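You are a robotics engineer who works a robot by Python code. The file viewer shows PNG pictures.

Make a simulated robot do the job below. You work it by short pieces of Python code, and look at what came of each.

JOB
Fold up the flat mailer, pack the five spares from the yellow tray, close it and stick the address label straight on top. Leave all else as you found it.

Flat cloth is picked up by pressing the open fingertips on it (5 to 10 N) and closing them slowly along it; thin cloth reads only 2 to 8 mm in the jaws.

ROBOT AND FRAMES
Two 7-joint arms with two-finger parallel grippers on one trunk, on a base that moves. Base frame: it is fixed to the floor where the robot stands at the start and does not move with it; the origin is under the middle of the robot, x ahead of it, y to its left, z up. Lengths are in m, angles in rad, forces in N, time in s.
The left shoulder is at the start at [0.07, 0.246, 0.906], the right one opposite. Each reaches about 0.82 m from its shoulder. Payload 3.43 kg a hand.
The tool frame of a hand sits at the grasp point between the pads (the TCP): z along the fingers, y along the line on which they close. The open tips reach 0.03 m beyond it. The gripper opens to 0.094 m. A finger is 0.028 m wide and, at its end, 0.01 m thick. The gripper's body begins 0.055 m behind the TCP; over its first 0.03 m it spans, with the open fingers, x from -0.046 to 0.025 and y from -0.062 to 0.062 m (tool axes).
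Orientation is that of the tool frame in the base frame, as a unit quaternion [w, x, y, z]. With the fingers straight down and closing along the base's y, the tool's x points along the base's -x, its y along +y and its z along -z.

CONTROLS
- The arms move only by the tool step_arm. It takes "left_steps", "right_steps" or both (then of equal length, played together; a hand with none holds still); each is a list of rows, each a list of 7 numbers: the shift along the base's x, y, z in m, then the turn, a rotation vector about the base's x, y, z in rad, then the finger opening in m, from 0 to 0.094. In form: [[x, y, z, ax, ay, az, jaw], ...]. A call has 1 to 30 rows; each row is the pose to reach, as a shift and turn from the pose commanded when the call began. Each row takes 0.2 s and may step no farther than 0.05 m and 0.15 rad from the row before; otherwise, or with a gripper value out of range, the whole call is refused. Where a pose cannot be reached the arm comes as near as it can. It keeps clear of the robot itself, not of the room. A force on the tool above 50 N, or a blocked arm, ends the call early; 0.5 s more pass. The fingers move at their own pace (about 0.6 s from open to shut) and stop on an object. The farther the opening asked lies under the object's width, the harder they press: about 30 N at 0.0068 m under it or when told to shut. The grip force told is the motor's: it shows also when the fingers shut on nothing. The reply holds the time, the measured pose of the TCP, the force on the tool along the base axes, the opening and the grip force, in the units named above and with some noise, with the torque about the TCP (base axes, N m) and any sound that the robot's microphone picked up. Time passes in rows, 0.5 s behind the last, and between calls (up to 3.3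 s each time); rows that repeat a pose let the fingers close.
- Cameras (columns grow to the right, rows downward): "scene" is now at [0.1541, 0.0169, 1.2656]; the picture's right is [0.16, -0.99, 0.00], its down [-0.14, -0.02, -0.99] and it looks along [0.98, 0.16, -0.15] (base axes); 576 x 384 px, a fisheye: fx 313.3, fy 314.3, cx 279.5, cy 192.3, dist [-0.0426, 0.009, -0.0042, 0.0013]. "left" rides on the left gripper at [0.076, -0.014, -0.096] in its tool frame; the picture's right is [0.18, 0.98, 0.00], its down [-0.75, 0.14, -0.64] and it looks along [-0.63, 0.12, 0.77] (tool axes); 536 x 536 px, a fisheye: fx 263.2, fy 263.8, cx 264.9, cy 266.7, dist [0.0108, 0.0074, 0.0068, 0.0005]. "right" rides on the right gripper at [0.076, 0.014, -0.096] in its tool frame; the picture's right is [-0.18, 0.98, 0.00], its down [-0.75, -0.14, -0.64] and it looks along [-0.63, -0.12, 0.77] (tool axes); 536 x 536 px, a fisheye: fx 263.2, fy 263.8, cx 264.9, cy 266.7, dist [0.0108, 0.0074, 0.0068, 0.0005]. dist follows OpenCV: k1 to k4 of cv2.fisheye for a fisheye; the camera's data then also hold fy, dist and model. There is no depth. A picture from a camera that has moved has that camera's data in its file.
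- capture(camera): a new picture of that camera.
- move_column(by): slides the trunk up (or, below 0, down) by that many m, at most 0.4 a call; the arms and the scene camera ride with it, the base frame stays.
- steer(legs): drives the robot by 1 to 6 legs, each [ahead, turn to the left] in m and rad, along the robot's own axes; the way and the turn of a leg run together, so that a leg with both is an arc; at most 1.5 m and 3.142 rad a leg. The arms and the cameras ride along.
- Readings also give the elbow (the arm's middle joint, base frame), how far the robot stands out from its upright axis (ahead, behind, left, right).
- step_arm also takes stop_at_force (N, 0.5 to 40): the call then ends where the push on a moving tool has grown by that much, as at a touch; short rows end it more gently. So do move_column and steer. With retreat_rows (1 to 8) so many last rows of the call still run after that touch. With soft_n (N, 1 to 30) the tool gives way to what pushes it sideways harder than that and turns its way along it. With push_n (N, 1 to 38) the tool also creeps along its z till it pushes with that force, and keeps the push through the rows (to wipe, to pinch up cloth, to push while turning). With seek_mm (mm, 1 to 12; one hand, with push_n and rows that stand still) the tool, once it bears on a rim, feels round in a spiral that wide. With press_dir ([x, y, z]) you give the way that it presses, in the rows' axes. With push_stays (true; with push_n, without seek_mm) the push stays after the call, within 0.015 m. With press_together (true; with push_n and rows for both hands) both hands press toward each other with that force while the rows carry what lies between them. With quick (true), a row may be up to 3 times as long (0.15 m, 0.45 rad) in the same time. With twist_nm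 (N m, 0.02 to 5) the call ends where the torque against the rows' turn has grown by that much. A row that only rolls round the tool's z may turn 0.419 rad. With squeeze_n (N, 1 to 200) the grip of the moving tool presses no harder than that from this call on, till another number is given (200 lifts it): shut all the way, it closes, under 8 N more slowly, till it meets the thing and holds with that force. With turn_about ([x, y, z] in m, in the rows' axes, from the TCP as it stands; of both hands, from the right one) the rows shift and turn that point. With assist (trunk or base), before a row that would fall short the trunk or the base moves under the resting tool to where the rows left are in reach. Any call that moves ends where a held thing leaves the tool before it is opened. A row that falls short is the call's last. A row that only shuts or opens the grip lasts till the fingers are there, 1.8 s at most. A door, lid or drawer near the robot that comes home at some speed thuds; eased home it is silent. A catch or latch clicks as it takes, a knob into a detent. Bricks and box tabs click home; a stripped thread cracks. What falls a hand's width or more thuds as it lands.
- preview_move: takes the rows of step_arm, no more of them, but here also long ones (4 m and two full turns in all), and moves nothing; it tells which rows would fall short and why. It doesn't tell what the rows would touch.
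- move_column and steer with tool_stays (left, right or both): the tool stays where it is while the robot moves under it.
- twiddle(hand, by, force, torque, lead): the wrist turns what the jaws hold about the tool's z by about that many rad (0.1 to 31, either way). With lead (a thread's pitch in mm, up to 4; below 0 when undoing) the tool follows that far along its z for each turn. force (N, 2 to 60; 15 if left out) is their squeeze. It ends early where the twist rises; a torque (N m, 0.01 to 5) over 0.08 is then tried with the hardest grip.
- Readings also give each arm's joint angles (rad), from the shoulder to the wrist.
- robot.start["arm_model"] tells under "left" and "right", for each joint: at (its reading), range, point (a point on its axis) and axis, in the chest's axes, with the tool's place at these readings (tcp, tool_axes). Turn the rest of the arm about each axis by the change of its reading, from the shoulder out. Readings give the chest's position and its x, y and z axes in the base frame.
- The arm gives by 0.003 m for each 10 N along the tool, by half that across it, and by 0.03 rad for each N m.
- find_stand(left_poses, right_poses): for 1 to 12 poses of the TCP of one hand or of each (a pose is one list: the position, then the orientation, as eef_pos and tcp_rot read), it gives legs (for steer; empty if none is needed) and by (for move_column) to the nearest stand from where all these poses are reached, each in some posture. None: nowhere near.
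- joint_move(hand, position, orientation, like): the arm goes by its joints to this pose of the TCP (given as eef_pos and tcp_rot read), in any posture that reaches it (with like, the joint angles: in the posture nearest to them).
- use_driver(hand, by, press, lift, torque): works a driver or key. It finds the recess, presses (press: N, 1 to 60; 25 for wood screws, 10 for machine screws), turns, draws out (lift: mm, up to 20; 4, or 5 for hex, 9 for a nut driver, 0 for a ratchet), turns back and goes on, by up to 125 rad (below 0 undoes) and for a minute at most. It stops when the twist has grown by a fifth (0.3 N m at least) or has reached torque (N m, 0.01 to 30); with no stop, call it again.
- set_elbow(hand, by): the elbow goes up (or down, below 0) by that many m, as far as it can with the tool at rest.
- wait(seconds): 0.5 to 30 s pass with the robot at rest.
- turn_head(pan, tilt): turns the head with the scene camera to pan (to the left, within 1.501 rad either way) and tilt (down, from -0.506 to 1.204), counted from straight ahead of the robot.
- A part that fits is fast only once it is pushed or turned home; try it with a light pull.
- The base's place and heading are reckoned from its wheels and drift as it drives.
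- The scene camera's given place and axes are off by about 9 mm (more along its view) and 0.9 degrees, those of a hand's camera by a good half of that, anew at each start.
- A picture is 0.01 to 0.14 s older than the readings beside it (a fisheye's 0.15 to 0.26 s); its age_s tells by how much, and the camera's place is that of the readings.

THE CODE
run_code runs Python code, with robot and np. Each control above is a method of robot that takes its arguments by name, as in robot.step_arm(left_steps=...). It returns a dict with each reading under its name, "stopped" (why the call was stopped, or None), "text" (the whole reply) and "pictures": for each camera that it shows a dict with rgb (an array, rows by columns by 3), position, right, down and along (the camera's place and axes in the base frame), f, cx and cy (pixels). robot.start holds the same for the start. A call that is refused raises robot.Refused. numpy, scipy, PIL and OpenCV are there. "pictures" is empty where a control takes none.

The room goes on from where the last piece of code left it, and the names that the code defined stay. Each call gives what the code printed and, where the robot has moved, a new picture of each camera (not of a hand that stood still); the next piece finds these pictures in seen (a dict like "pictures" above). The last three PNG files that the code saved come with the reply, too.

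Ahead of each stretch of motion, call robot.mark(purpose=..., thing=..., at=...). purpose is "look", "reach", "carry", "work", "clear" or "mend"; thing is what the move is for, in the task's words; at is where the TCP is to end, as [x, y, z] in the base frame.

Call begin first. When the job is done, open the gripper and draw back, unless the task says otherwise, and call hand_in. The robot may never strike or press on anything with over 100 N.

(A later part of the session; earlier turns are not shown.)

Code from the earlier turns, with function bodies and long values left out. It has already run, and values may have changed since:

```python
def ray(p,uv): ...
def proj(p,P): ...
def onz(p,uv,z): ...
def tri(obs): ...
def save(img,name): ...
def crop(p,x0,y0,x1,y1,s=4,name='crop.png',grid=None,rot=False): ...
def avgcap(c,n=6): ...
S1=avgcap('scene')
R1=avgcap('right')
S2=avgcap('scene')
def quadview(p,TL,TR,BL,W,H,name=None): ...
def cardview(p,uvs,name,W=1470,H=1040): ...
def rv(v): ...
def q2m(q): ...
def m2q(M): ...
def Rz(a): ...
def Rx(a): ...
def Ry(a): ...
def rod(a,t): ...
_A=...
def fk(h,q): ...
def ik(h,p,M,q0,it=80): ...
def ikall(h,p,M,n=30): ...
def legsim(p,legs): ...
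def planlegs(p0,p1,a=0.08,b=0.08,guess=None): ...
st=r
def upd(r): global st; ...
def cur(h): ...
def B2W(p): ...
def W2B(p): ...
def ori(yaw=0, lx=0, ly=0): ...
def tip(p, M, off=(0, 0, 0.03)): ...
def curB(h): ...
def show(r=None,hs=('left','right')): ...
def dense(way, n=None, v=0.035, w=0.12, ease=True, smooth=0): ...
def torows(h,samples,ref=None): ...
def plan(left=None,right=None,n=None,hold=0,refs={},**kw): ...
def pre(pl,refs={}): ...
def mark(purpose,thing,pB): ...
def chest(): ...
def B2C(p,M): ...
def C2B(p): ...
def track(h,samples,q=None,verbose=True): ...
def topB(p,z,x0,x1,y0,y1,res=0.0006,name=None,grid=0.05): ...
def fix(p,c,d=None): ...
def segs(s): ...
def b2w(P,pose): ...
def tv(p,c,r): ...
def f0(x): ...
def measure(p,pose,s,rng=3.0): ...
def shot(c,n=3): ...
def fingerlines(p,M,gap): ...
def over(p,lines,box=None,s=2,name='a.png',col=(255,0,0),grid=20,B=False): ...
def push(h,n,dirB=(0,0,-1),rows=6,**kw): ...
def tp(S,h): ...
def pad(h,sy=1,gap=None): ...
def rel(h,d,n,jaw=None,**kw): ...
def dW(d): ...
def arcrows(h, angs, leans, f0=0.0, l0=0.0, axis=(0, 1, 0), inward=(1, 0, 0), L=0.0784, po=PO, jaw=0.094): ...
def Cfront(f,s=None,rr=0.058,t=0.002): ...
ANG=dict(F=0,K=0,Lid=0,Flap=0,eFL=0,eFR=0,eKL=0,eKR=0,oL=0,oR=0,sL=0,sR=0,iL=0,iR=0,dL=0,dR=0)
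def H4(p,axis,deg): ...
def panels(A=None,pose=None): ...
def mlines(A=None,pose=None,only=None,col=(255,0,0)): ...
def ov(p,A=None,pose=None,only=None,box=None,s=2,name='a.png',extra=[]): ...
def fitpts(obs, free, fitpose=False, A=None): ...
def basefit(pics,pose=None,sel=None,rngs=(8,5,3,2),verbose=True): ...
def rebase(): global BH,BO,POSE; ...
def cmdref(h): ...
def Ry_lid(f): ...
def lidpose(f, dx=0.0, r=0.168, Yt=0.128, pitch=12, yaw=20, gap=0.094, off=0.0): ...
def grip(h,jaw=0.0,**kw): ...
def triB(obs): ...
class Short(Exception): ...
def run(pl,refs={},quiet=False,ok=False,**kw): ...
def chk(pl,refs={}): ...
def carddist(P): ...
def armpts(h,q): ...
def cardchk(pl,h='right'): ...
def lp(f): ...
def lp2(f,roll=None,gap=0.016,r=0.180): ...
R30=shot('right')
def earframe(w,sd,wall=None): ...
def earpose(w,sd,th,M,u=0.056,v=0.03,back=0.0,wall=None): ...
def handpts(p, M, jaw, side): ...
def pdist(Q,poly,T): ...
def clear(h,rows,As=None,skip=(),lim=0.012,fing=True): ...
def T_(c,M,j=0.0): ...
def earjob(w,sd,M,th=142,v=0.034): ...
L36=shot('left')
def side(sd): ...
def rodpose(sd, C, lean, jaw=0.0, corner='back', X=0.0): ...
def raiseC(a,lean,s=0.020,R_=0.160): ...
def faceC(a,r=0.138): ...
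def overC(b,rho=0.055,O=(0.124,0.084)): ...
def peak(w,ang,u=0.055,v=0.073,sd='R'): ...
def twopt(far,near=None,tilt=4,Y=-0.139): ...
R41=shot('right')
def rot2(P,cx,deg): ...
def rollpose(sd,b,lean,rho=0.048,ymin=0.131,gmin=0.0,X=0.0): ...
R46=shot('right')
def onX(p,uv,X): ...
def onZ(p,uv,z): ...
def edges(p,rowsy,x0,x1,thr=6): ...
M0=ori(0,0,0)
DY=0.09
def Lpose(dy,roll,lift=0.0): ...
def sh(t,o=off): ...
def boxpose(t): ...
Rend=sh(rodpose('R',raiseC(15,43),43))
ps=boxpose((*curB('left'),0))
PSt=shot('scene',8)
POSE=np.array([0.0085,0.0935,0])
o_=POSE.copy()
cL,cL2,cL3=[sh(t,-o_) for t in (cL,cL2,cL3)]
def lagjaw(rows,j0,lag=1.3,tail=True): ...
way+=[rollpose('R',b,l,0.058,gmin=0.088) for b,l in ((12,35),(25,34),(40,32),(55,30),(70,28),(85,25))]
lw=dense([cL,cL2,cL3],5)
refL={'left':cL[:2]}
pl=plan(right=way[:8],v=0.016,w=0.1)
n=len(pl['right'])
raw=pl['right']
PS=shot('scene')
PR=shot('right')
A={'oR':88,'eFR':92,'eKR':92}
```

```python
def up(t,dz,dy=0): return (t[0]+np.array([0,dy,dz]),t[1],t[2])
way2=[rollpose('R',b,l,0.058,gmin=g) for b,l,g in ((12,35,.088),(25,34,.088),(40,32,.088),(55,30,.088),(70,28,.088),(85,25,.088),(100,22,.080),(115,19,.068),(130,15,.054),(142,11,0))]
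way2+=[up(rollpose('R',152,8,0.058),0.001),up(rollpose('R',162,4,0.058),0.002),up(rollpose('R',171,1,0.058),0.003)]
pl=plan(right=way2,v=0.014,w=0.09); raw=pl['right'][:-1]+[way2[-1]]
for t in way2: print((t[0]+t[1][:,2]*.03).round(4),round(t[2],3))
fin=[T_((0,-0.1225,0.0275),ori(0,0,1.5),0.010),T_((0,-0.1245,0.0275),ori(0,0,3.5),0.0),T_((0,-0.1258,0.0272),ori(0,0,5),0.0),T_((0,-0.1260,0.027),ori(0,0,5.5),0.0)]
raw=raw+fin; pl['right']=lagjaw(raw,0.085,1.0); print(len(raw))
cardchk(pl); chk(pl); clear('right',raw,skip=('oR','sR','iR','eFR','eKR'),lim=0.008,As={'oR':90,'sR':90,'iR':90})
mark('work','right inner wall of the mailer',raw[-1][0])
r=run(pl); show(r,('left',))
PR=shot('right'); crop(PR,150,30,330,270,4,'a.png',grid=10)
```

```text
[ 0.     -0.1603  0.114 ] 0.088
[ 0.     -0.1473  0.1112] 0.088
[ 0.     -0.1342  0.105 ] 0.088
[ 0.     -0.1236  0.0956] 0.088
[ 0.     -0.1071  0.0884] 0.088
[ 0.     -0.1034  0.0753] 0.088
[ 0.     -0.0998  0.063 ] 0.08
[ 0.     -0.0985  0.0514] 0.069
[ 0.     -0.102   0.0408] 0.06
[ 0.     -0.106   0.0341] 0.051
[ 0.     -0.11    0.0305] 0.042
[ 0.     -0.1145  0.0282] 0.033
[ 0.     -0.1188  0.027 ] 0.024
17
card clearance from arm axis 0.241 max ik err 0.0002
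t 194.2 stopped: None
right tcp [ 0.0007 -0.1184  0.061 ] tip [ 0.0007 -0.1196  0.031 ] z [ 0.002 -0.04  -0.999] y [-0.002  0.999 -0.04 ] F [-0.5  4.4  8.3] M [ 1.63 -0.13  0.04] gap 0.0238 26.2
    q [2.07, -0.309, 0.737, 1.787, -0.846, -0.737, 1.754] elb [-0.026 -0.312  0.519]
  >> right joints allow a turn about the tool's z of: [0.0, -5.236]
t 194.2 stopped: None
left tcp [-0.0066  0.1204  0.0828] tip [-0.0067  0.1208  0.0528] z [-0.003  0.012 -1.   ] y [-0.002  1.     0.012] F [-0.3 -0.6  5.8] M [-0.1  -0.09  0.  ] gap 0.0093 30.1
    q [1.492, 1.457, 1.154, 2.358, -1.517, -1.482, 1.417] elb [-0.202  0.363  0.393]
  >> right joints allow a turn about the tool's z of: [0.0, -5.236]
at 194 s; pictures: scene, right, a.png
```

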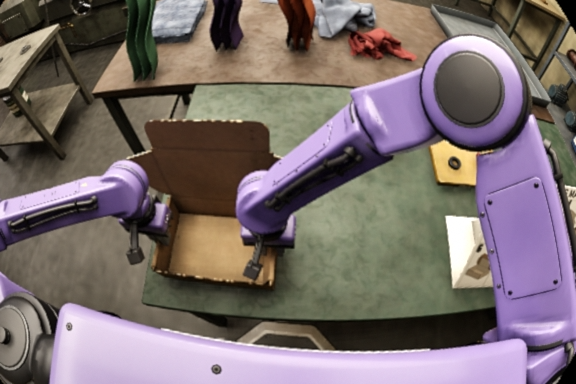

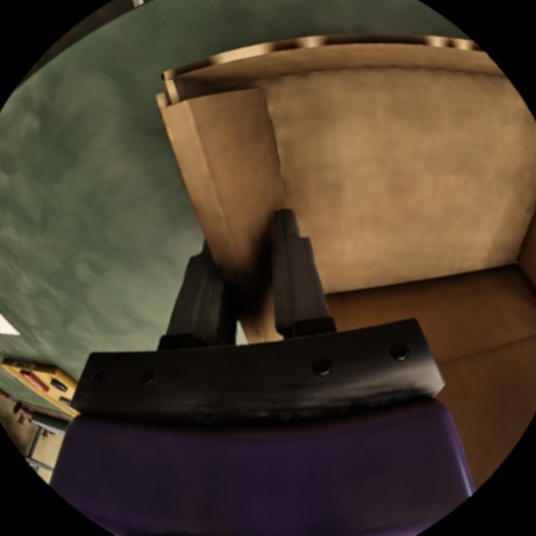

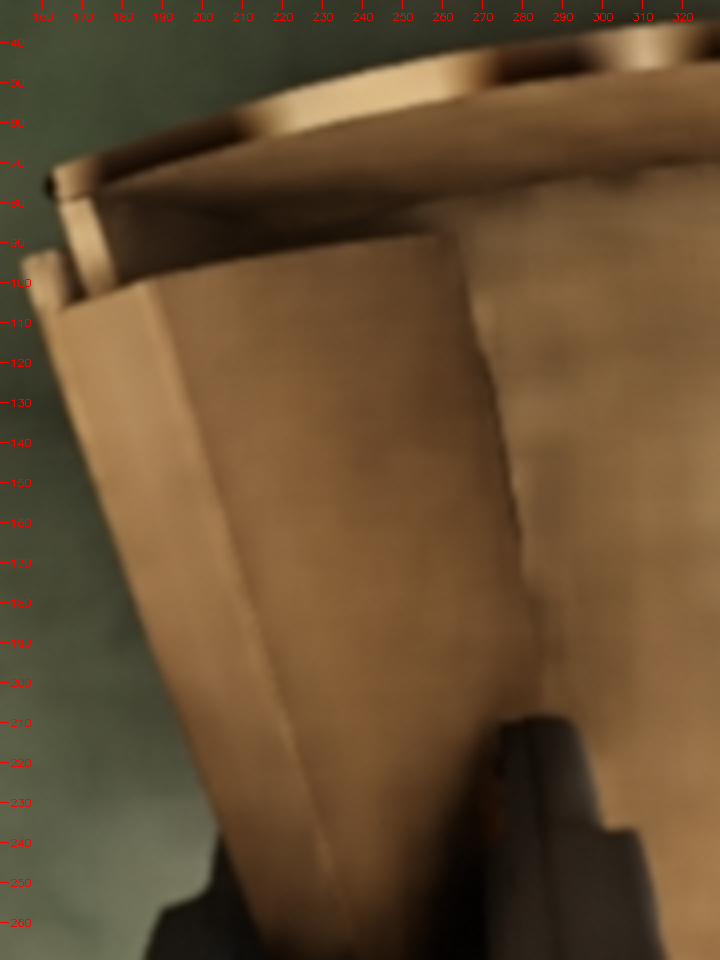

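```python
ref={'right':tip((0,-0.1260,0.027),ori(0,0,5.5))}
rows=[T_((0,-0.1225,0.031),ori(0,0,2),0.0),T_((0,-0.1200,0.0335),ori(0,0,-2),0.0),T_((0,-0.1200,0.0345),ori(0,0,-5.5),0.0),T_((0,-0.1205,0.0348),ori(0,0,-7.5),0.0)]
r=run({'right':rows},ref); show(r,('left',))
PR=shot('right'); crop(PR,150,30,330,270,4,'a.png',grid=10)
```

```text
t 195.7 stopped: None
right tcp [ 0.0018 -0.1235  0.0633] tip [ 0.0018 -0.1207  0.0334] z [ 0.001  0.094 -0.996] y [-0.004  0.996  0.094] F [-0.4  0.1 -5.7] M [-1.14 -0.1  -0.06] gap 0.015 28.9
    q [2.061, -0.194, 0.735, 1.88, -1.03, -0.592, 1.778] elb [-0.017 -0.344  0.52 ]
  >> right joints allow a turn about the tool's z of: [1.047, -5.061]
t 195.7 stopped: None
left tcp [-0.0062  0.1204  0.0828] tip [-0.0062  0.1208  0.0528] z [-0.003  0.012 -1.   ] y [-0.001  1.     0.012] F [-0.3  0.4  6.8] M [-0.09 -0.03 -0.05] gap 0.0092 29.8
    q [1.494, 1.459, 1.154, 2.36, -1.517, -1.482, 1.417] elb [-0.199  0.363  0.393]
  >> right joints allow a turn about the tool's z of: [1.047, -5.061]
at 196 s; pictures: scene, right, a.png
```

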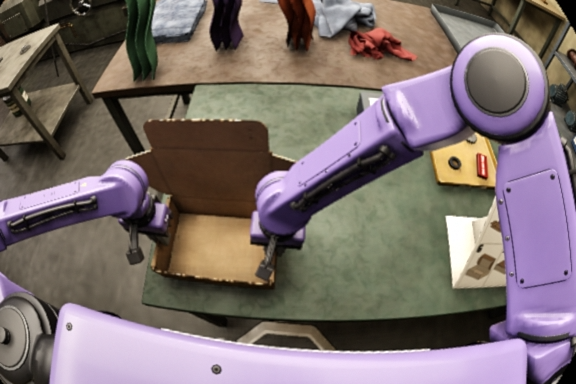

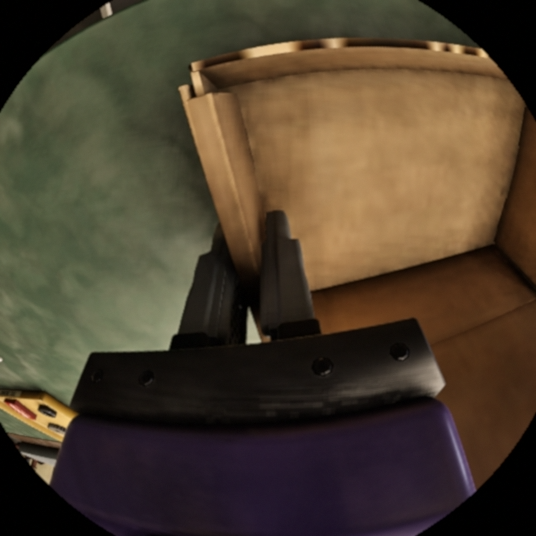

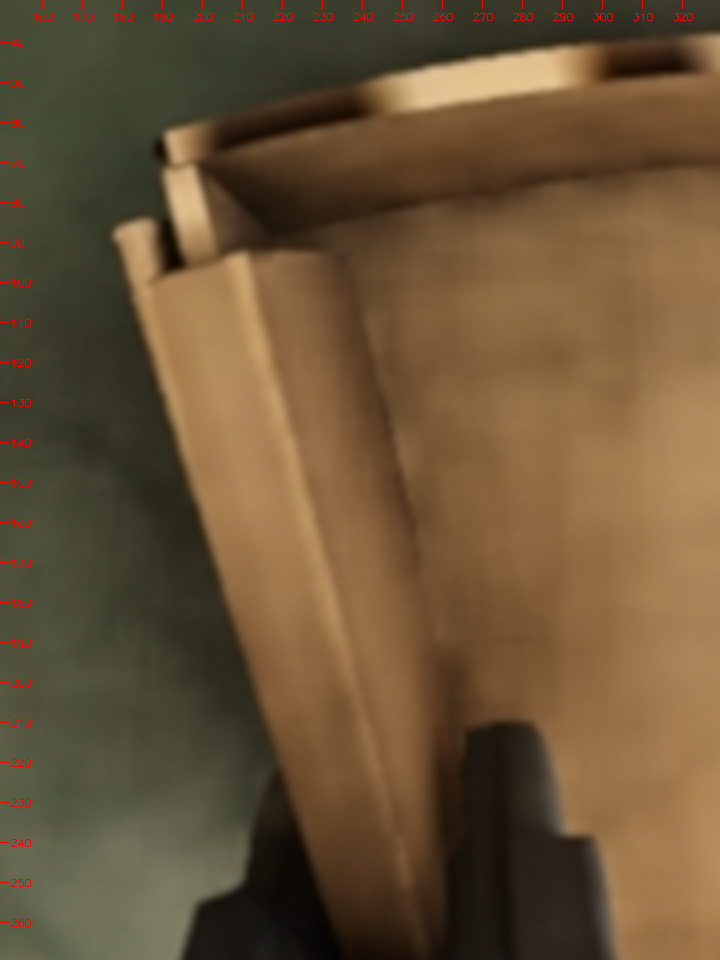

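```python
for uv,z in [((236,93),0.005),((255,180),0.005),((213,93),0.081),((256,260),0.081),((178,87),0.080),((187,84),0.080)]:
    print(uv,z,onZ(PR,uv,z))
print(pad('right',1),pad('right',-1))
ref={'right':tip((0,-0.1205,0.0348),ori(0,0,-7.5))}
rows=[T_((0,-0.1195,0.032),ori(0,0,-4),0.019),T_((0,-0.1190,0.024),ori(0,0,-1),0.022),T_((0,-0.1190,0.015),ori(0,0,1),0.022),T_((0,-0.1195,0.0125),ori(0,0,1.5),0.022),T_((0,-0.1205,0.0125),ori(0,0,1.5),0.022),
      T_((0,-0.1225,0.0135),ori(0,0,1.5),0.012),T_((0,-0.1240,0.0142),ori(0,0,2.5),0.0),T_((0,-0.1255,0.0138),ori(0,0,4),0.0),T_((0,-0.1265,0.013),ori(0,0,5.5),0.0)]
chk({'right':rows},ref)
r=run({'right':rows},ref); show(r,('left',))
PR=shot('right'); crop(PR,150,30,330,270,4,'a.png',grid=10)
```

```text
(236, 93) 0.005 [-0.074  -0.1156  0.005 ]
(255, 180) 0.005 [-0.0209 -0.116   0.005 ]
(213, 93) 0.081 [-0.0766 -0.1216  0.081 ]
(256, 260) 0.081 [-0.0186 -0.1217  0.081 ]
(178, 87) 0.08 [-0.081  -0.1305  0.08  ]
(187, 84) 0.08 [-0.0811 -0.1279  0.08  ]
[ 0.0017 -0.1132  0.0341] [ 0.0018 -0.1281  0.0327]
t 198.1 stopped: None
right tcp [ 0.0038 -0.1235  0.0454] tip [ 0.0038 -0.1252  0.0154] z [ 0.002 -0.056 -0.998] y [-0.004  0.998 -0.056] F [-0.7 -5.3  4.2] M [ 1.19 -0.33 -0.03] gap 0.0145 29.8
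    q [1.911, -0.202, 0.796, 1.761, -1.035, -0.897, 1.899] elb [-0.001 -0.337  0.486]
  >> right joints allow a turn about the tool's z of: [0.873, -5.061]
t 198.1 stopped: None
left tcp [-0.006   0.1209  0.0827] tip [-0.006   0.1215  0.0527] z [ 0.    0.02 -1.  ] y [-0.005  1.     0.02 ] F [-0.5  4.3  5.8] M [ 0.02 -0.42 -0.03] gap 0.0095 30.1
    q [1.494, 1.461, 1.154, 2.36, -1.517, -1.487, 1.419] elb [-0.202  0.359  0.392]
  >> right joints allow a turn about the tool's z of: [0.873, -5.061]
at 198 s; pictures: scene, right, a.png
```

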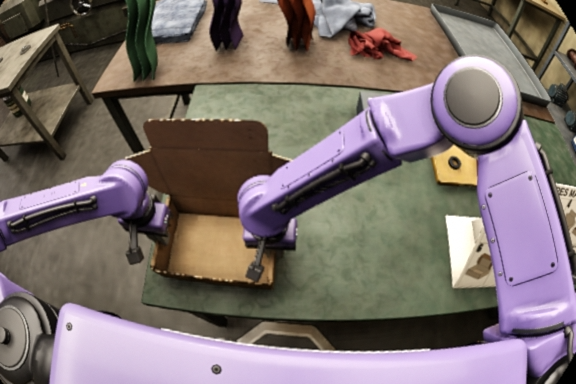

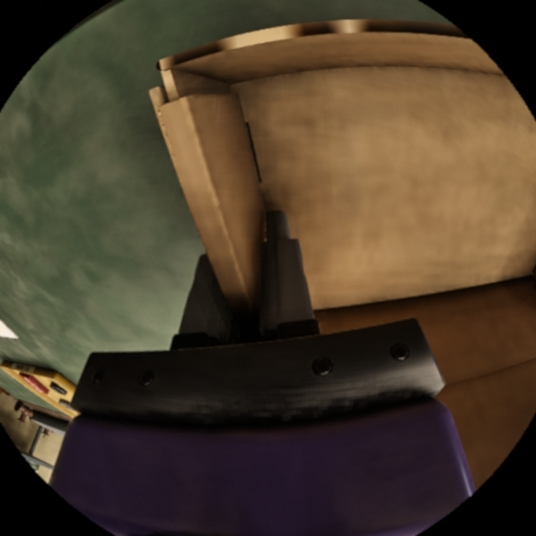

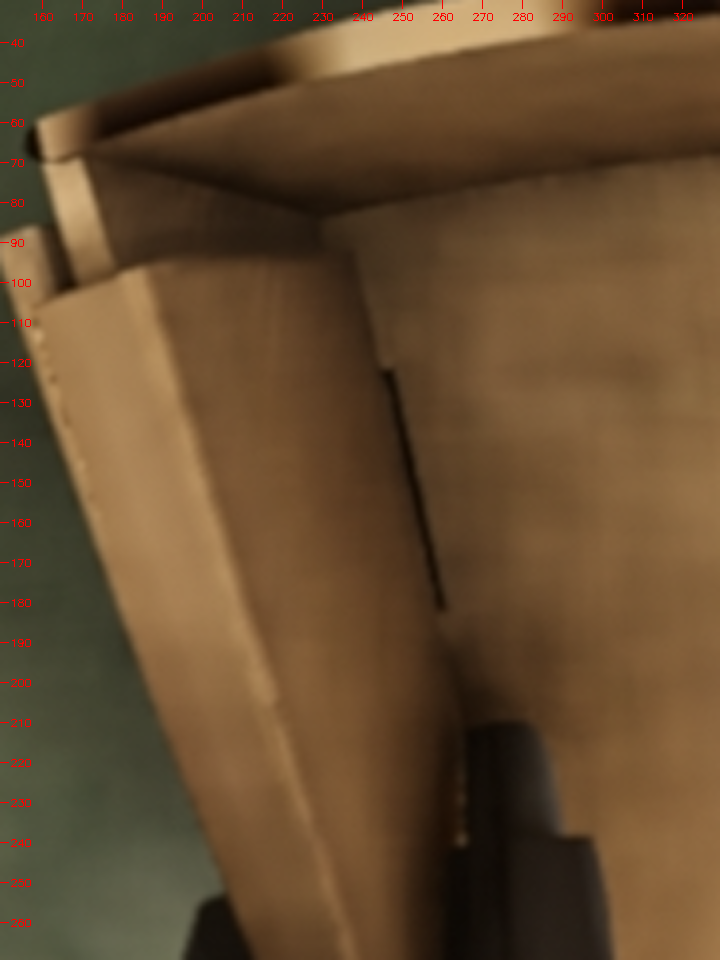

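```python
ref={'right':tip((0,-0.1265,0.013),ori(0,0,5.5))}
rows=[T_((0,-0.1265,z),ori(0,0,5.5),0.0) for z in (0.009,0.005,0.002,0.001)]
rows+=[T_((0,-0.1255,0.003),ori(0,0,4),0.0),T_((0,-0.1240,0.006),ori(0,0,2.5),0.0155),T_((0,-0.1225,0.012),ori(0,0,1),0.020),T_((0,-0.1222,0.025),M0,0.024),T_((0,-0.1225,0.052),M0,0.026),T_((0,-0.1225,0.080),M0,0.026),T_((0,-0.1215,0.096),M0,0.026),T_((0,-0.1195,0.097),M0,0.022),T_((0,-0.1195,0.093),M0,0.0),T_((0,-0.1195,0.089),M0,0.0)]
chk({'right':rows},ref)
r=run({'right':rows},ref,squeeze_n=20); show(r,('left',))
PR=shot('right'); crop(PR,170,40,340,300,4,'a.png',grid=10)
```

```text
t 201.4 stopped: None
right tcp [ 0.002  -0.119   0.1205] tip [ 0.0021 -0.1188  0.0905] z [ 0.004  0.004 -1.   ] y [-0.007  1.     0.004] F [ 0.1  0.4 -1. ] M [-0.01 -0.01 -0.01] gap 0.0002 6.9
    q [2.059, -0.07, 0.925, 1.89, -0.942, -0.962, 1.878] elb [-0.012 -0.377  0.527]
  >> right joints allow a turn about the tool's z of: [1.396, -5.236] | heard: click, click
t 201.4 stopped: None
left tcp [-0.0062  0.1206  0.0827] tip [-0.0062  0.1212  0.0527] z [-0.002  0.02  -1.   ] y [-0.004  1.     0.02 ] F [-0.3  2.5  7.9] M [ 0.03 -0.01  0.06] gap 0.0095 30.0
    q [1.494, 1.459, 1.152, 2.36, -1.52, -1.485, 1.422] elb [-0.203  0.361  0.395]
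  >> right joints allow a turn about the tool's z of: [1.396, -5.236] | heard: click, click
at 201 s; pictures: scene, right, a.png
```

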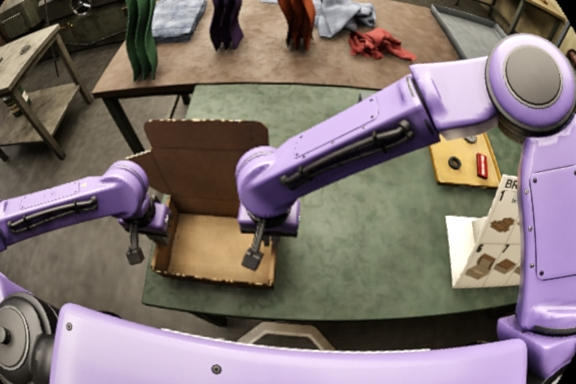

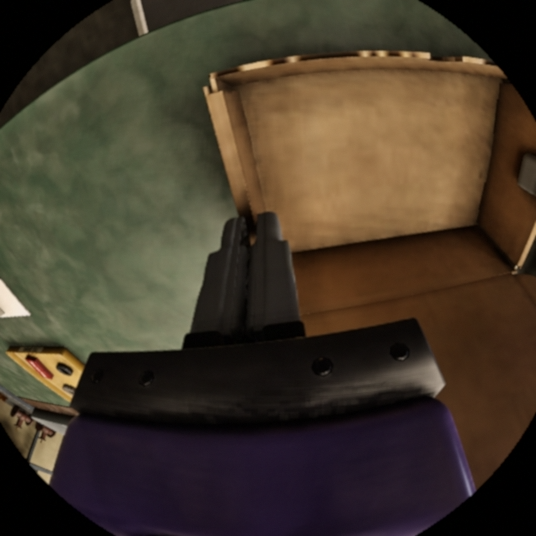

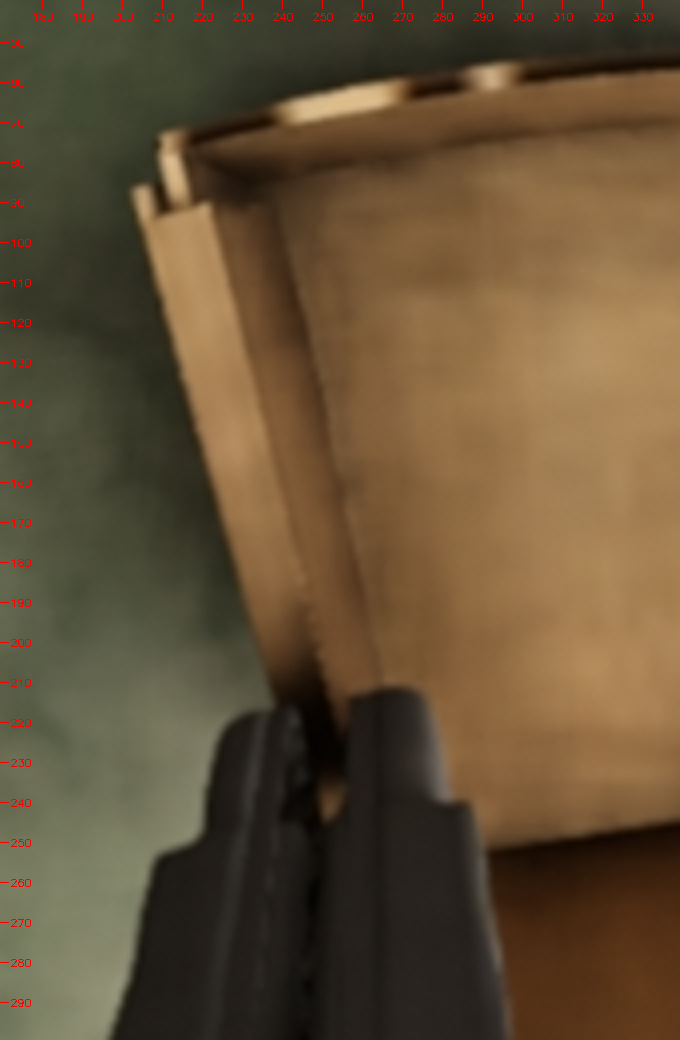

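```python
ANG.update(oR=90,sR=90,iR=90,eFR=90,eKR=90)
crop(PSt,405,88,515,198,9,'a.png',grid=10)
crop(PSt,350,85,415,145,12,'b.png',grid=10)
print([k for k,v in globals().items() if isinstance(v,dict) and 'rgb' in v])
for k,v in list(globals().items()):
    if isinstance(v,dict) and 'rgb' in v:
        uv=proj(v,np.array([[1.0,-0.35,0.81]]))[0]; print(k,np.round(v['position'],3),uv.round(0),round(float(np.linalg.norm(np.array(v['position'])-[1.0,-0.35,0.81])),2))
```

```text
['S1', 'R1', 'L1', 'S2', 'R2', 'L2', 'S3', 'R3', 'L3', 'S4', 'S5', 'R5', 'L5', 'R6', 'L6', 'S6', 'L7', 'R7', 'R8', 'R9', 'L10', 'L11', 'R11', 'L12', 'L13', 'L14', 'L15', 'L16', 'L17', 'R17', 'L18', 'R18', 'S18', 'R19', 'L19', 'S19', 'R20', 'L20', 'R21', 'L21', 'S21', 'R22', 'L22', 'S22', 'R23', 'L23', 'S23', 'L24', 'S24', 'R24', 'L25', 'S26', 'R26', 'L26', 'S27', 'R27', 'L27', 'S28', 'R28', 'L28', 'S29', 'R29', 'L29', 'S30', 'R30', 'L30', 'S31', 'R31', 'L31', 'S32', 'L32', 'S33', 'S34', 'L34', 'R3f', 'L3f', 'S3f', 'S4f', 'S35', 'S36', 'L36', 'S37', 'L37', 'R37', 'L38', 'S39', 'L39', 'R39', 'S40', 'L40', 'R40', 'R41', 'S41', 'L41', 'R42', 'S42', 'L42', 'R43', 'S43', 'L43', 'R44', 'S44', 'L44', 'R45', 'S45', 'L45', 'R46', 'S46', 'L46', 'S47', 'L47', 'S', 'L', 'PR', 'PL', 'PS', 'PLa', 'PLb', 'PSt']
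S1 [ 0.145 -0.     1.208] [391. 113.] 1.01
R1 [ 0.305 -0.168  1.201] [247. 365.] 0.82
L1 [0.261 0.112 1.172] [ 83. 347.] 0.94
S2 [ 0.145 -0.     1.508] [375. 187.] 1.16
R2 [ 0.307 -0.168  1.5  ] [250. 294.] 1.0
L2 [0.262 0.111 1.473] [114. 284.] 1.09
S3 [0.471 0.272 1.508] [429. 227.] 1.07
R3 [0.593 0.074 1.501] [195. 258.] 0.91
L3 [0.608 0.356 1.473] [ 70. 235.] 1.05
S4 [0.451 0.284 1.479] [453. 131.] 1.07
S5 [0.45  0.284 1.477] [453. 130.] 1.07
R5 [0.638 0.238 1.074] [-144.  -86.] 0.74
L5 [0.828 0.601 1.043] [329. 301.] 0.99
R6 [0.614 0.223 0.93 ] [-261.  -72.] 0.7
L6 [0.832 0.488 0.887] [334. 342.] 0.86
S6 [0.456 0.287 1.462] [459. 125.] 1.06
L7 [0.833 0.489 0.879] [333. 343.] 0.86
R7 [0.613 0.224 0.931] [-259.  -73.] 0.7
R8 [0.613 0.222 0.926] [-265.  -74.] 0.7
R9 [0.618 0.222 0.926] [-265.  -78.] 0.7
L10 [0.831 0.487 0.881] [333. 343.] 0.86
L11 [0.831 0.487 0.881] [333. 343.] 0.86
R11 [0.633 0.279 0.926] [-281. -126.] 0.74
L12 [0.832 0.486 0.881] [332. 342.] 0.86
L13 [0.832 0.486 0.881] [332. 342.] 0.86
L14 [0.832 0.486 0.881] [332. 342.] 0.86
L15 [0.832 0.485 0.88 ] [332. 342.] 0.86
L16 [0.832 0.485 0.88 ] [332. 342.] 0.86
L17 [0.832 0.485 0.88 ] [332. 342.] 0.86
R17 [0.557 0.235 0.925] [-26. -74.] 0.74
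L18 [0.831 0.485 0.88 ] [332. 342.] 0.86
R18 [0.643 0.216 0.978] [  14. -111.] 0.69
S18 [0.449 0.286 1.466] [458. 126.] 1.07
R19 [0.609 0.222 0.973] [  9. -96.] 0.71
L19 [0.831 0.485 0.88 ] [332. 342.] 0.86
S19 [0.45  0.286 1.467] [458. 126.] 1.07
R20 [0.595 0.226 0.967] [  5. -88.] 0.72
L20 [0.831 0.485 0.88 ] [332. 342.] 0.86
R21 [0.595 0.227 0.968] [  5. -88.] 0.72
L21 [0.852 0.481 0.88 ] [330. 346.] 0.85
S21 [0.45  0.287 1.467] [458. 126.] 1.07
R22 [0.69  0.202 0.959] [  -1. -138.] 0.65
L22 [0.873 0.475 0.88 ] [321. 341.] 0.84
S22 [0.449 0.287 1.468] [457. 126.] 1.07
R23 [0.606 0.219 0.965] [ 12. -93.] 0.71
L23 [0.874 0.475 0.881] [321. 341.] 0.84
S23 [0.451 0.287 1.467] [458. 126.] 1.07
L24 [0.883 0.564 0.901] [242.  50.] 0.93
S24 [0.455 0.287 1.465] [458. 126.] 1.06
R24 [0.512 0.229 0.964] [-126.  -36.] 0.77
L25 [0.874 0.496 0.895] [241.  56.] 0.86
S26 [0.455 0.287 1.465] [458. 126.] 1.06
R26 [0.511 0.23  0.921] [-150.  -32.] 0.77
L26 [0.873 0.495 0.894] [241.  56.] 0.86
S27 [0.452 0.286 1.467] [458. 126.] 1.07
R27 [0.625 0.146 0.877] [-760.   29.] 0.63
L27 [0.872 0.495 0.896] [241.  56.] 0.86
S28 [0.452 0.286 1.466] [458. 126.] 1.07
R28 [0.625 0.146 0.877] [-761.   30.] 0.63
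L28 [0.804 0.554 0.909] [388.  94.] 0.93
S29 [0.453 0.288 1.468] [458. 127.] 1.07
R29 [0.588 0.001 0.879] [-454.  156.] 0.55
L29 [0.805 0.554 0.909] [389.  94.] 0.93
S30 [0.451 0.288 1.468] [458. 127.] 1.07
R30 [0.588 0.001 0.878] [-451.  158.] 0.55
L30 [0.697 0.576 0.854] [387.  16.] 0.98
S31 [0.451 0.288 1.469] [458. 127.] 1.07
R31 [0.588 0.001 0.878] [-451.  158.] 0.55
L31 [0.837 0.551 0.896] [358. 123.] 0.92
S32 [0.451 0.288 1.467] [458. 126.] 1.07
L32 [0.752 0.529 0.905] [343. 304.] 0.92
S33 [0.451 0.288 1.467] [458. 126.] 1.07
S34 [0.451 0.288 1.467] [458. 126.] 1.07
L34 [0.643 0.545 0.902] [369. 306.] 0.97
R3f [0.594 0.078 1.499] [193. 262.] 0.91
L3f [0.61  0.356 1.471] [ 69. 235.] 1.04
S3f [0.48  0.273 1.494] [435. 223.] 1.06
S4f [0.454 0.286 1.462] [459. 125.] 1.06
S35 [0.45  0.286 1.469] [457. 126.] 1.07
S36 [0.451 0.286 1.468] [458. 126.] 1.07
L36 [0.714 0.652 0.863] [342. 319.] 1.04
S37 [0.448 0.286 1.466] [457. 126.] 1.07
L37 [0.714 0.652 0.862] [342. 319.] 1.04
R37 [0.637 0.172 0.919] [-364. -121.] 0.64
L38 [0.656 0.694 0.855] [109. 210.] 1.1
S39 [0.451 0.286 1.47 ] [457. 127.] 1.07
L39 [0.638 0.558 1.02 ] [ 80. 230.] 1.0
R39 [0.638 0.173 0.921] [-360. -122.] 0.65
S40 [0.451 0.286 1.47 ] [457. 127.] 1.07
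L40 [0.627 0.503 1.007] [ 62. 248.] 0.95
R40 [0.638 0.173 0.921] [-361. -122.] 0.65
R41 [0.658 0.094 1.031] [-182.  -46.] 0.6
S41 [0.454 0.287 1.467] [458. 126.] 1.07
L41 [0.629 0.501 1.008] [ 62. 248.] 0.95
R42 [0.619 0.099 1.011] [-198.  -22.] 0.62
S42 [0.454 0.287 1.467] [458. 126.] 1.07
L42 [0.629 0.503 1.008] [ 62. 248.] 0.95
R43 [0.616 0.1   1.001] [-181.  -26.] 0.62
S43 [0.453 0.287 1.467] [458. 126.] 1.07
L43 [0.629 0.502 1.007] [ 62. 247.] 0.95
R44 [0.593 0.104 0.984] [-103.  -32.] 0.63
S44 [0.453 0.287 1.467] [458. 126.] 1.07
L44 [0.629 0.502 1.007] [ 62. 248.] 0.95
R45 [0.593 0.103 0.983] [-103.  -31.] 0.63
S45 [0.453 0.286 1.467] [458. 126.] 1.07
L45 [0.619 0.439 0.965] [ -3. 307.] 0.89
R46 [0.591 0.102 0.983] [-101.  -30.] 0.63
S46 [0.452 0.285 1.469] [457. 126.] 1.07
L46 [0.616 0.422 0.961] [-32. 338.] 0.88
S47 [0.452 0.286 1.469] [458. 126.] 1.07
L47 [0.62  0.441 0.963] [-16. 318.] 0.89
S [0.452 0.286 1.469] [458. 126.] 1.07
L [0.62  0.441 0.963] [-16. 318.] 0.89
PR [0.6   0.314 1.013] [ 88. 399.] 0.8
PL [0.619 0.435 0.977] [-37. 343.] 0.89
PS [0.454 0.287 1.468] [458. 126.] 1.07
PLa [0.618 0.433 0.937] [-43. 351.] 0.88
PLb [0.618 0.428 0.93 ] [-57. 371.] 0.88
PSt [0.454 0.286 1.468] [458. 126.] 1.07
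at 201 s; pictures: a.png, b.png
```

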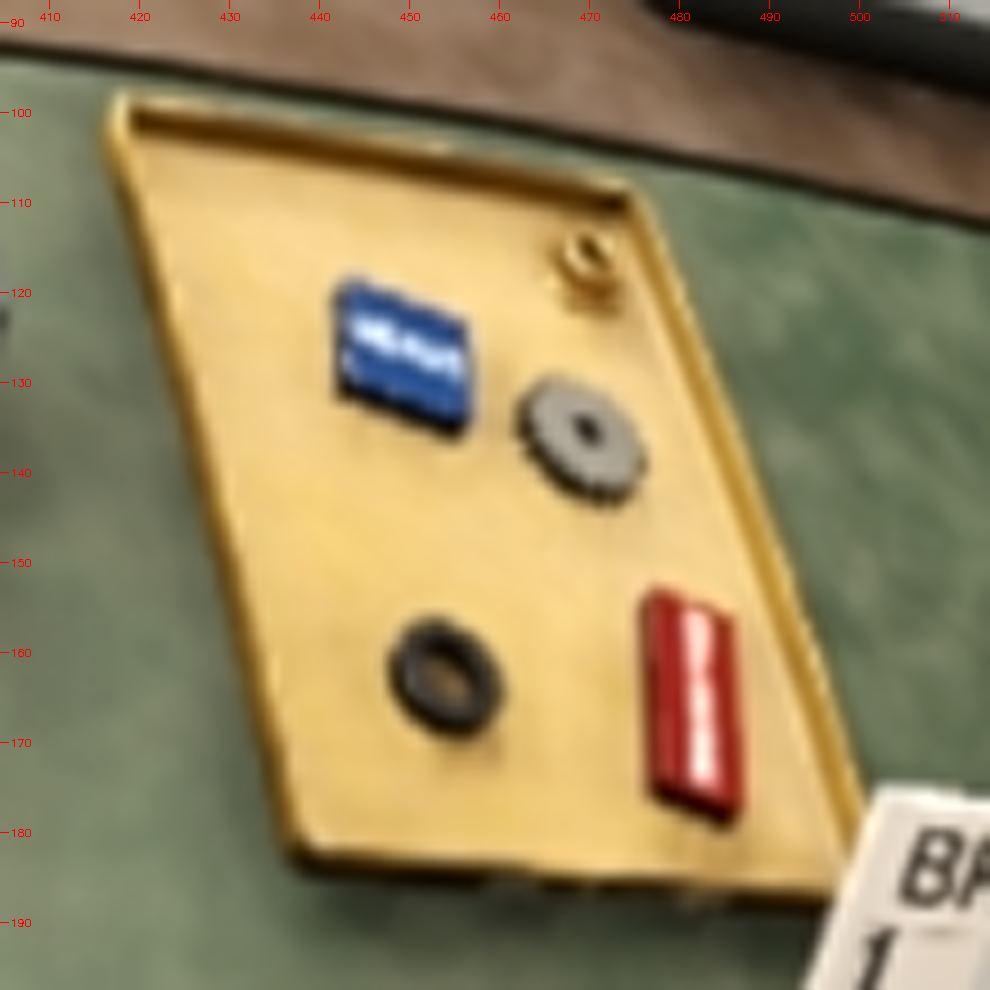

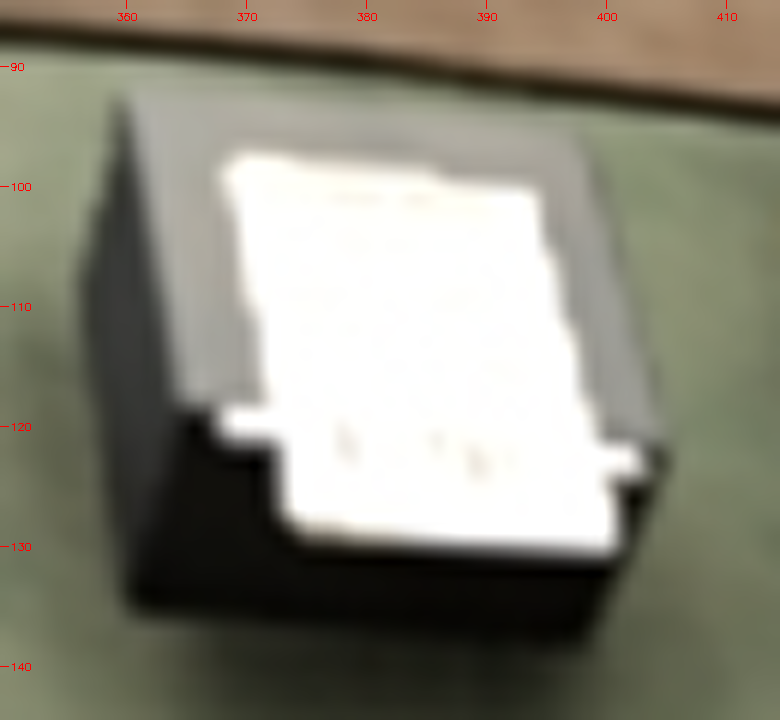

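```python
zt=0.8006
def oz(p,uv,z): return onz(p,uv,zt+z)[0].round(4)
for n,uv,z in [('tray FL',(437,182),.015),('tray BL',(418,98),.015),('tray BR',(475,108),.015),('tray FR',(502,186),.015),('ring',(454,162.5),.012),('red a',(476.5,153),.015),('red b',(486,156),.015),('red c',(487,177.5),.015),('red d',(477,174.5),.015),
 ('blue a',(443,118.5),.018),('blue b',(456,123),.018),('blue c',(457.5,134),.018),('blue d',(443,129.5),.018),('gear',(469.5,135.3),.012),('brass',(470,115.5),.025),('brass foot',(470,120),.003)]:
    print(n,oz(PSt,uv,z))
for n,uv,z in [('disp FLbot',(360,135.5),0),('disp FRbot',(398,139),0)]: print(n,oz(PSt,uv,z))
for z in (0.06,0.07,0.08): print(z,[oz(PSt,uv,z) for uv in [(364,118.5),(405,122),(360,92),(397,95.5)]])
for h in ('right',):
    print(_A[h])
q=np.array(st['right_joint angles']); P,M,pts,_=fk('right',q); print(np.round(pts,3),P,[np.linalg.norm(a-b).round(3) for a,b in ((pts[1],pts[3]),(pts[3],pts[5]),(pts[5],P))])
```

```text
tray FL [ 0.8032 -0.1728  0.8156]
tray BL [ 1.1217 -0.2417  0.8156]
tray BR [ 1.0805 -0.4751  0.8156]
tray FR [ 0.7649 -0.4134  0.8156]
ring [ 0.8621 -0.262   0.8126]
red a [ 0.8882 -0.3671  0.8156]
red b [ 0.8749 -0.4027  0.8156]
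red c [ 0.7994 -0.364   0.8156]
red d [ 0.813  -0.3281  0.8156]
blue a [ 1.0265 -0.2964  0.8186]
blue b [ 1.007  -0.3412  0.8186]
blue c [ 0.9617 -0.3233  0.8186]
blue d [ 0.981  -0.2737  0.8186]
gear [ 0.96   -0.3781  0.8126]
brass [ 1.0345 -0.4167  0.8256]
brass foot [ 1.0334 -0.4282  0.8036]
disp FLbot [0.986  0.0035 0.8006]
disp FRbot [ 0.9654 -0.1108  0.8006]
0.06 [array([0.9965, 0.0009, 0.8606]), array([ 0.9782, -0.1192,  0.8606]), array([ 1.1032, -0.0184,  0.8606]), array([ 1.086 , -0.1345,  0.8606])]
0.07 [array([0.9876, 0.0056, 0.8706]), array([ 0.9696, -0.1125,  0.8706]), array([ 1.0925, -0.0133,  0.8706]), array([ 1.0756, -0.1276,  0.8706])]
0.08 [array([0.9787, 0.0103, 0.8806]), array([ 0.961 , -0.1059,  0.8806]), array([ 1.0818, -0.0083,  0.8806]), array([ 1.0652, -0.1207,  0.8806])]
{'at': array([ 2.9601,  0.5035,  0.8475,  1.4661,  0.4459, -2.4421,  1.63  ]), 'rng': array([[-1.1519,  2.9671],
       [-0.4014,  2.5656],
       [-2.5656,  2.5656],
       [ 0.0349,  2.5133],
       [-2.8623,  2.8623],
       [-2.8623,  2.8623],
       [-3.002 ,  3.002 ]]), 'pt': array([[ 0.0699, -0.1771,  0.0001],
       [ 0.0699, -0.2463,  0.0001],
       [ 0.0836, -0.2882,  0.0749],
       [ 0.1369, -0.3665,  0.2565],
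       [ 0.2174, -0.3182,  0.316 ],
       [ 0.3831, -0.1812,  0.39  ],
       [ 0.3832, -0.1811,  0.335 ]]), 'ax': array([[ 0.    , -1.    ,  0.    ],
       [ 0.9836,  0.    , -0.1804],
       [ 0.158 , -0.4825,  0.8615],
       [-0.6798,  0.5797,  0.4493],
       [ 0.7288,  0.6027,  0.3251],
       [ 0.8649,  0.0533, -0.4992],
       [ 0.0011,  0.0012, -1.    ]]), 'tcp': array([ 0.3833, -0.181 ,  0.2   ]), 'T': array([[-1.    , -0.0018,  0.0011],
       [-0.0018,  1.    ,  0.0012],
       [-0.0011,  0.0012, -1.    ]])}
[[ 0.07  -0.177  0.   ]
 [ 0.07  -0.246  0.   ]
 [ 0.146 -0.24   0.041]
 [ 0.332 -0.202  0.119]
 [ 0.353 -0.114  0.055]
 [ 0.34   0.053 -0.099]
 [ 0.34   0.053 -0.154]] [ 0.3403  0.0534 -0.2892] [np.float64(0.291), np.float64(0.336), np.float64(0.19)]
at 201 s; pictures: none, as the robot has not moved
```

```python
a=crop(R46,340,0,536,300,3,None,grid=20); b=crop(R41,340,0,536,300,3,None,grid=20)
save(np.hstack([a,b]),'a.png')
a=crop(R30,0,0,536,536,1,None,grid=40); b=crop(L36,0,0,536,536,1,None,grid=40)
save(np.hstack([a,b]),'b.png')
```

```text
at 201 s; pictures: a.png, b.png
```

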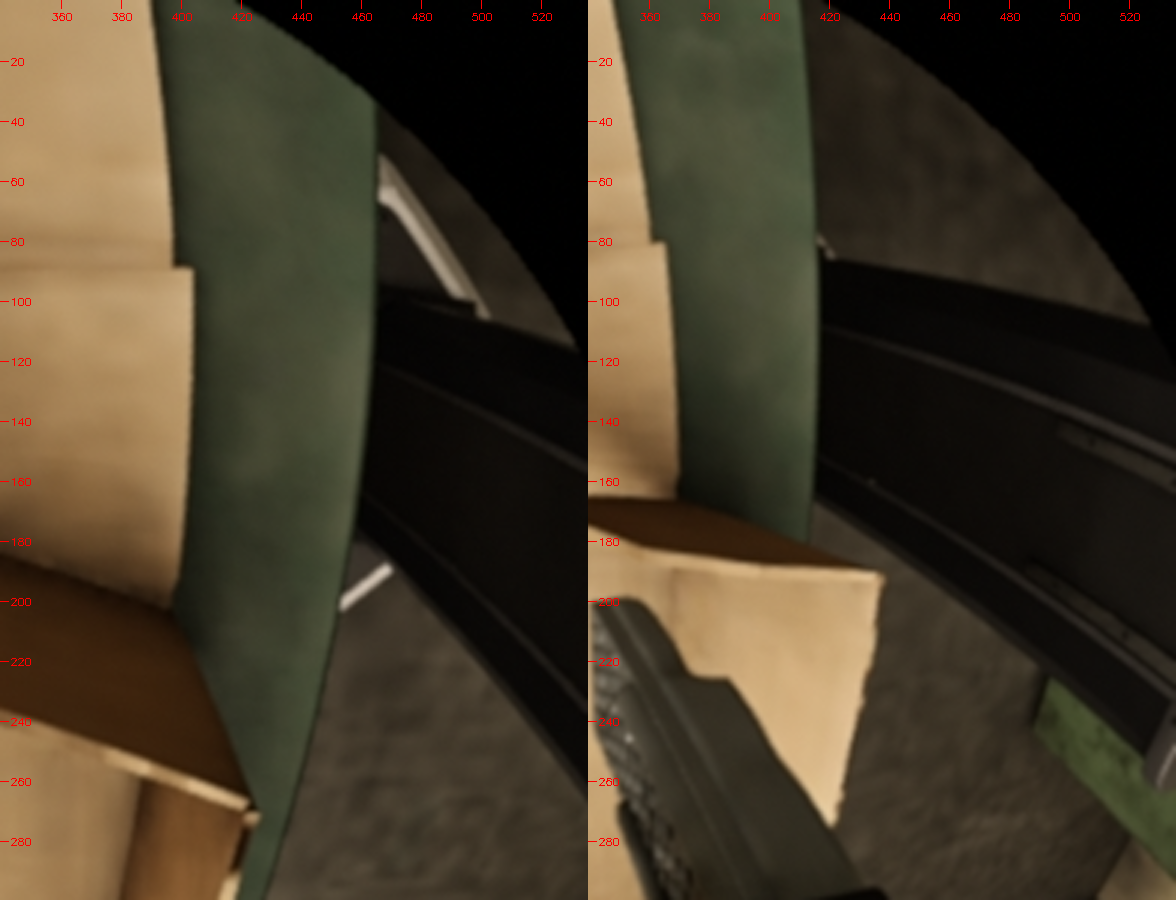

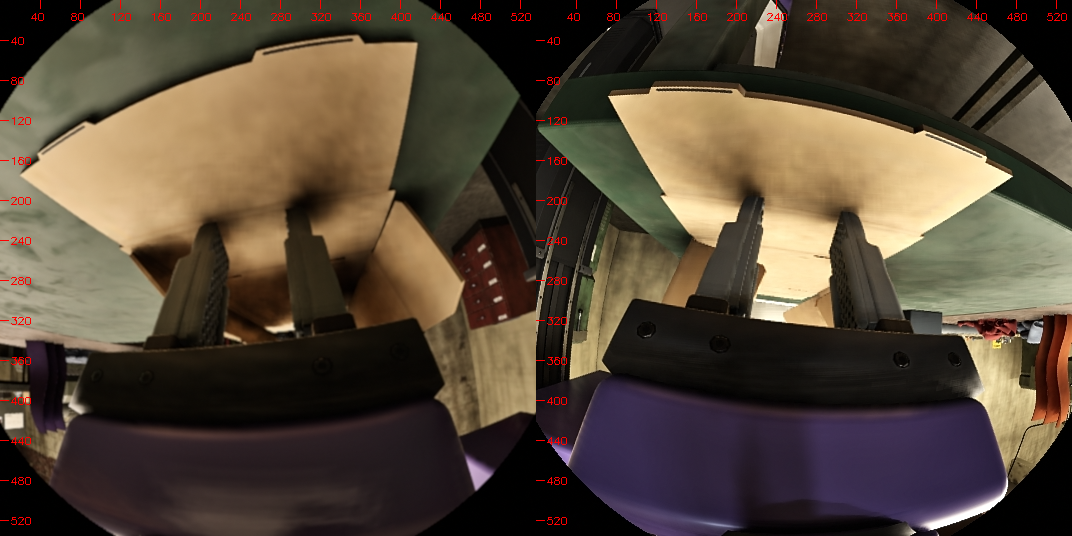

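```python
rp=np.array(st['robot x, y, heading']); 
def W2R(p,rp_=None):
    rp_=np.array(st['robot x, y, heading']) if rp_ is None else rp_
    return Rz(-rp_[2])@(np.array(p,float)-[rp_[0],rp_[1],0])
def bear(p,uv):
    o=W2R(p['position']); d=Rz(-rp[2])@ray(p,uv)[0]; d2=d/np.hypot(*d[:2])
    return o,d2
for nm,p,uvs in (('R46',R46,[(480,198),(520,246),(500,138),(500,106)]),('R41',R41,[(470,208),(520,250),(480,128),(480,98)]),('L36',L36,[(72,200),(62,300),(45,240)])):
    for uv in uvs:
        o,d=bear(p,uv); print(nm,uv,o.round(3),'dir',d.round(3),' at y=+.08',(o+d*(0.08-o[1])/d[1]).round(3),' at y=-.08',(o+d*(-0.08-o[1])/d[1]).round(3))
crop(L36,0,100,150,420,3,'a.png',grid=20)
```

```text
R46 (480, 198) [ 0.299 -0.142  0.983] dir [-0.839  0.544 -1.259]  at y=+.08 [-0.043  0.08   0.469]  at y=-.08 [ 0.204 -0.08   0.84 ]
R46 (520, 246) [ 0.299 -0.142  0.983] dir [-0.835  0.55  -0.83 ]  at y=+.08 [-0.038  0.08   0.648]  at y=-.08 [ 0.205 -0.08   0.89 ]
R46 (500, 138) [ 0.299 -0.142  0.983] dir [-0.973  0.23  -1.397]  at y=+.08 [-0.638  0.08  -0.362]  at y=-.08 [ 0.038 -0.08   0.608]
R46 (500, 106) [ 0.299 -0.142  0.983] dir [-0.998  0.063 -1.487]  at y=+.08 [-3.227  0.08  -4.271]  at y=-.08 [-0.684 -0.08  -0.482]
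R41 (470, 208) [ 0.365 -0.135  1.031] dir [-0.873  0.488 -0.754]  at y=+.08 [-0.019  0.08   0.698]  at y=-.08 [ 0.267 -0.08   0.945]
R41 (520, 250) [ 0.365 -0.135  1.031] dir [-0.874  0.486 -0.452]  at y=+.08 [-0.022  0.08   0.831]  at y=-.08 [ 0.266 -0.08   0.979]
R41 (480, 128) [ 0.365 -0.135  1.031] dir [-0.984  0.176 -0.895]  at y=+.08 [-0.84   0.08  -0.065]  at y=-.08 [ 0.056 -0.08   0.749]
R41 (480, 98) [ 0.365 -0.135  1.031] dir [-0.999  0.048 -0.932]  at y=+.08 [-4.09   0.08  -3.128]  at y=-.08 [-0.779 -0.08  -0.037]
L36 (72, 200) [0.302 0.422 0.863] dir [-0.574 -0.819 -0.322]  at y=+.08 [0.062 0.08  0.728]  at y=-.08 [-0.05  -0.08   0.665]
L36 (62, 300) [0.302 0.422 0.863] dir [-0.528 -0.849  0.027]  at y=+.08 [0.089 0.08  0.873]  at y=-.08 [-0.01  -0.08   0.878]
L36 (45, 240) [0.302 0.422 0.863] dir [-0.616 -0.788 -0.157]  at y=+.08 [0.035 0.08  0.794]  at y=-.08 [-0.09  -0.08   0.763]
at 201 s; pictures: a.png
```

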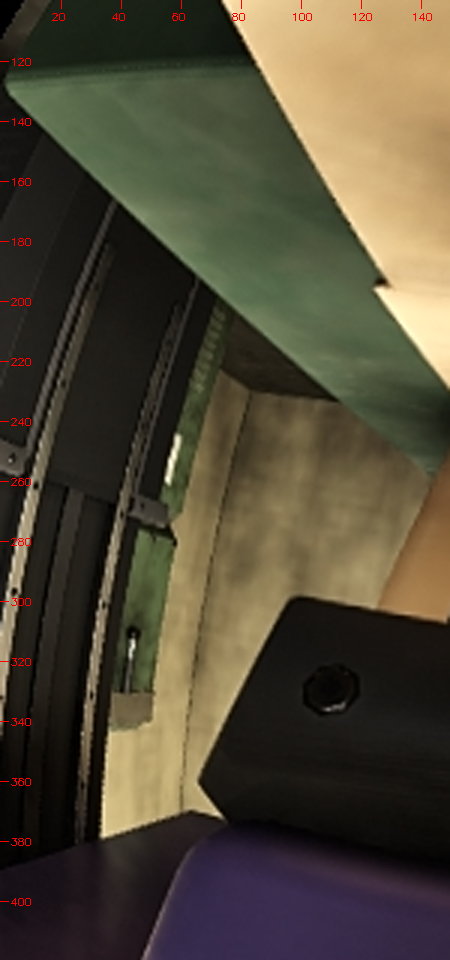

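```python
def bright(p,g=0.6): return ((p['rgb']/255.)**g*255).astype(np.uint8)
crop(bright(S1),0,0,576,384,2,'a.png',grid=40); crop(bright(S2),0,0,576,384,2,'b.png',grid=40); crop(bright(R1),0,0,536,536,2,'c.png',grid=40)
```

```text
at 201 s; pictures: a.png, b.png, c.png
```

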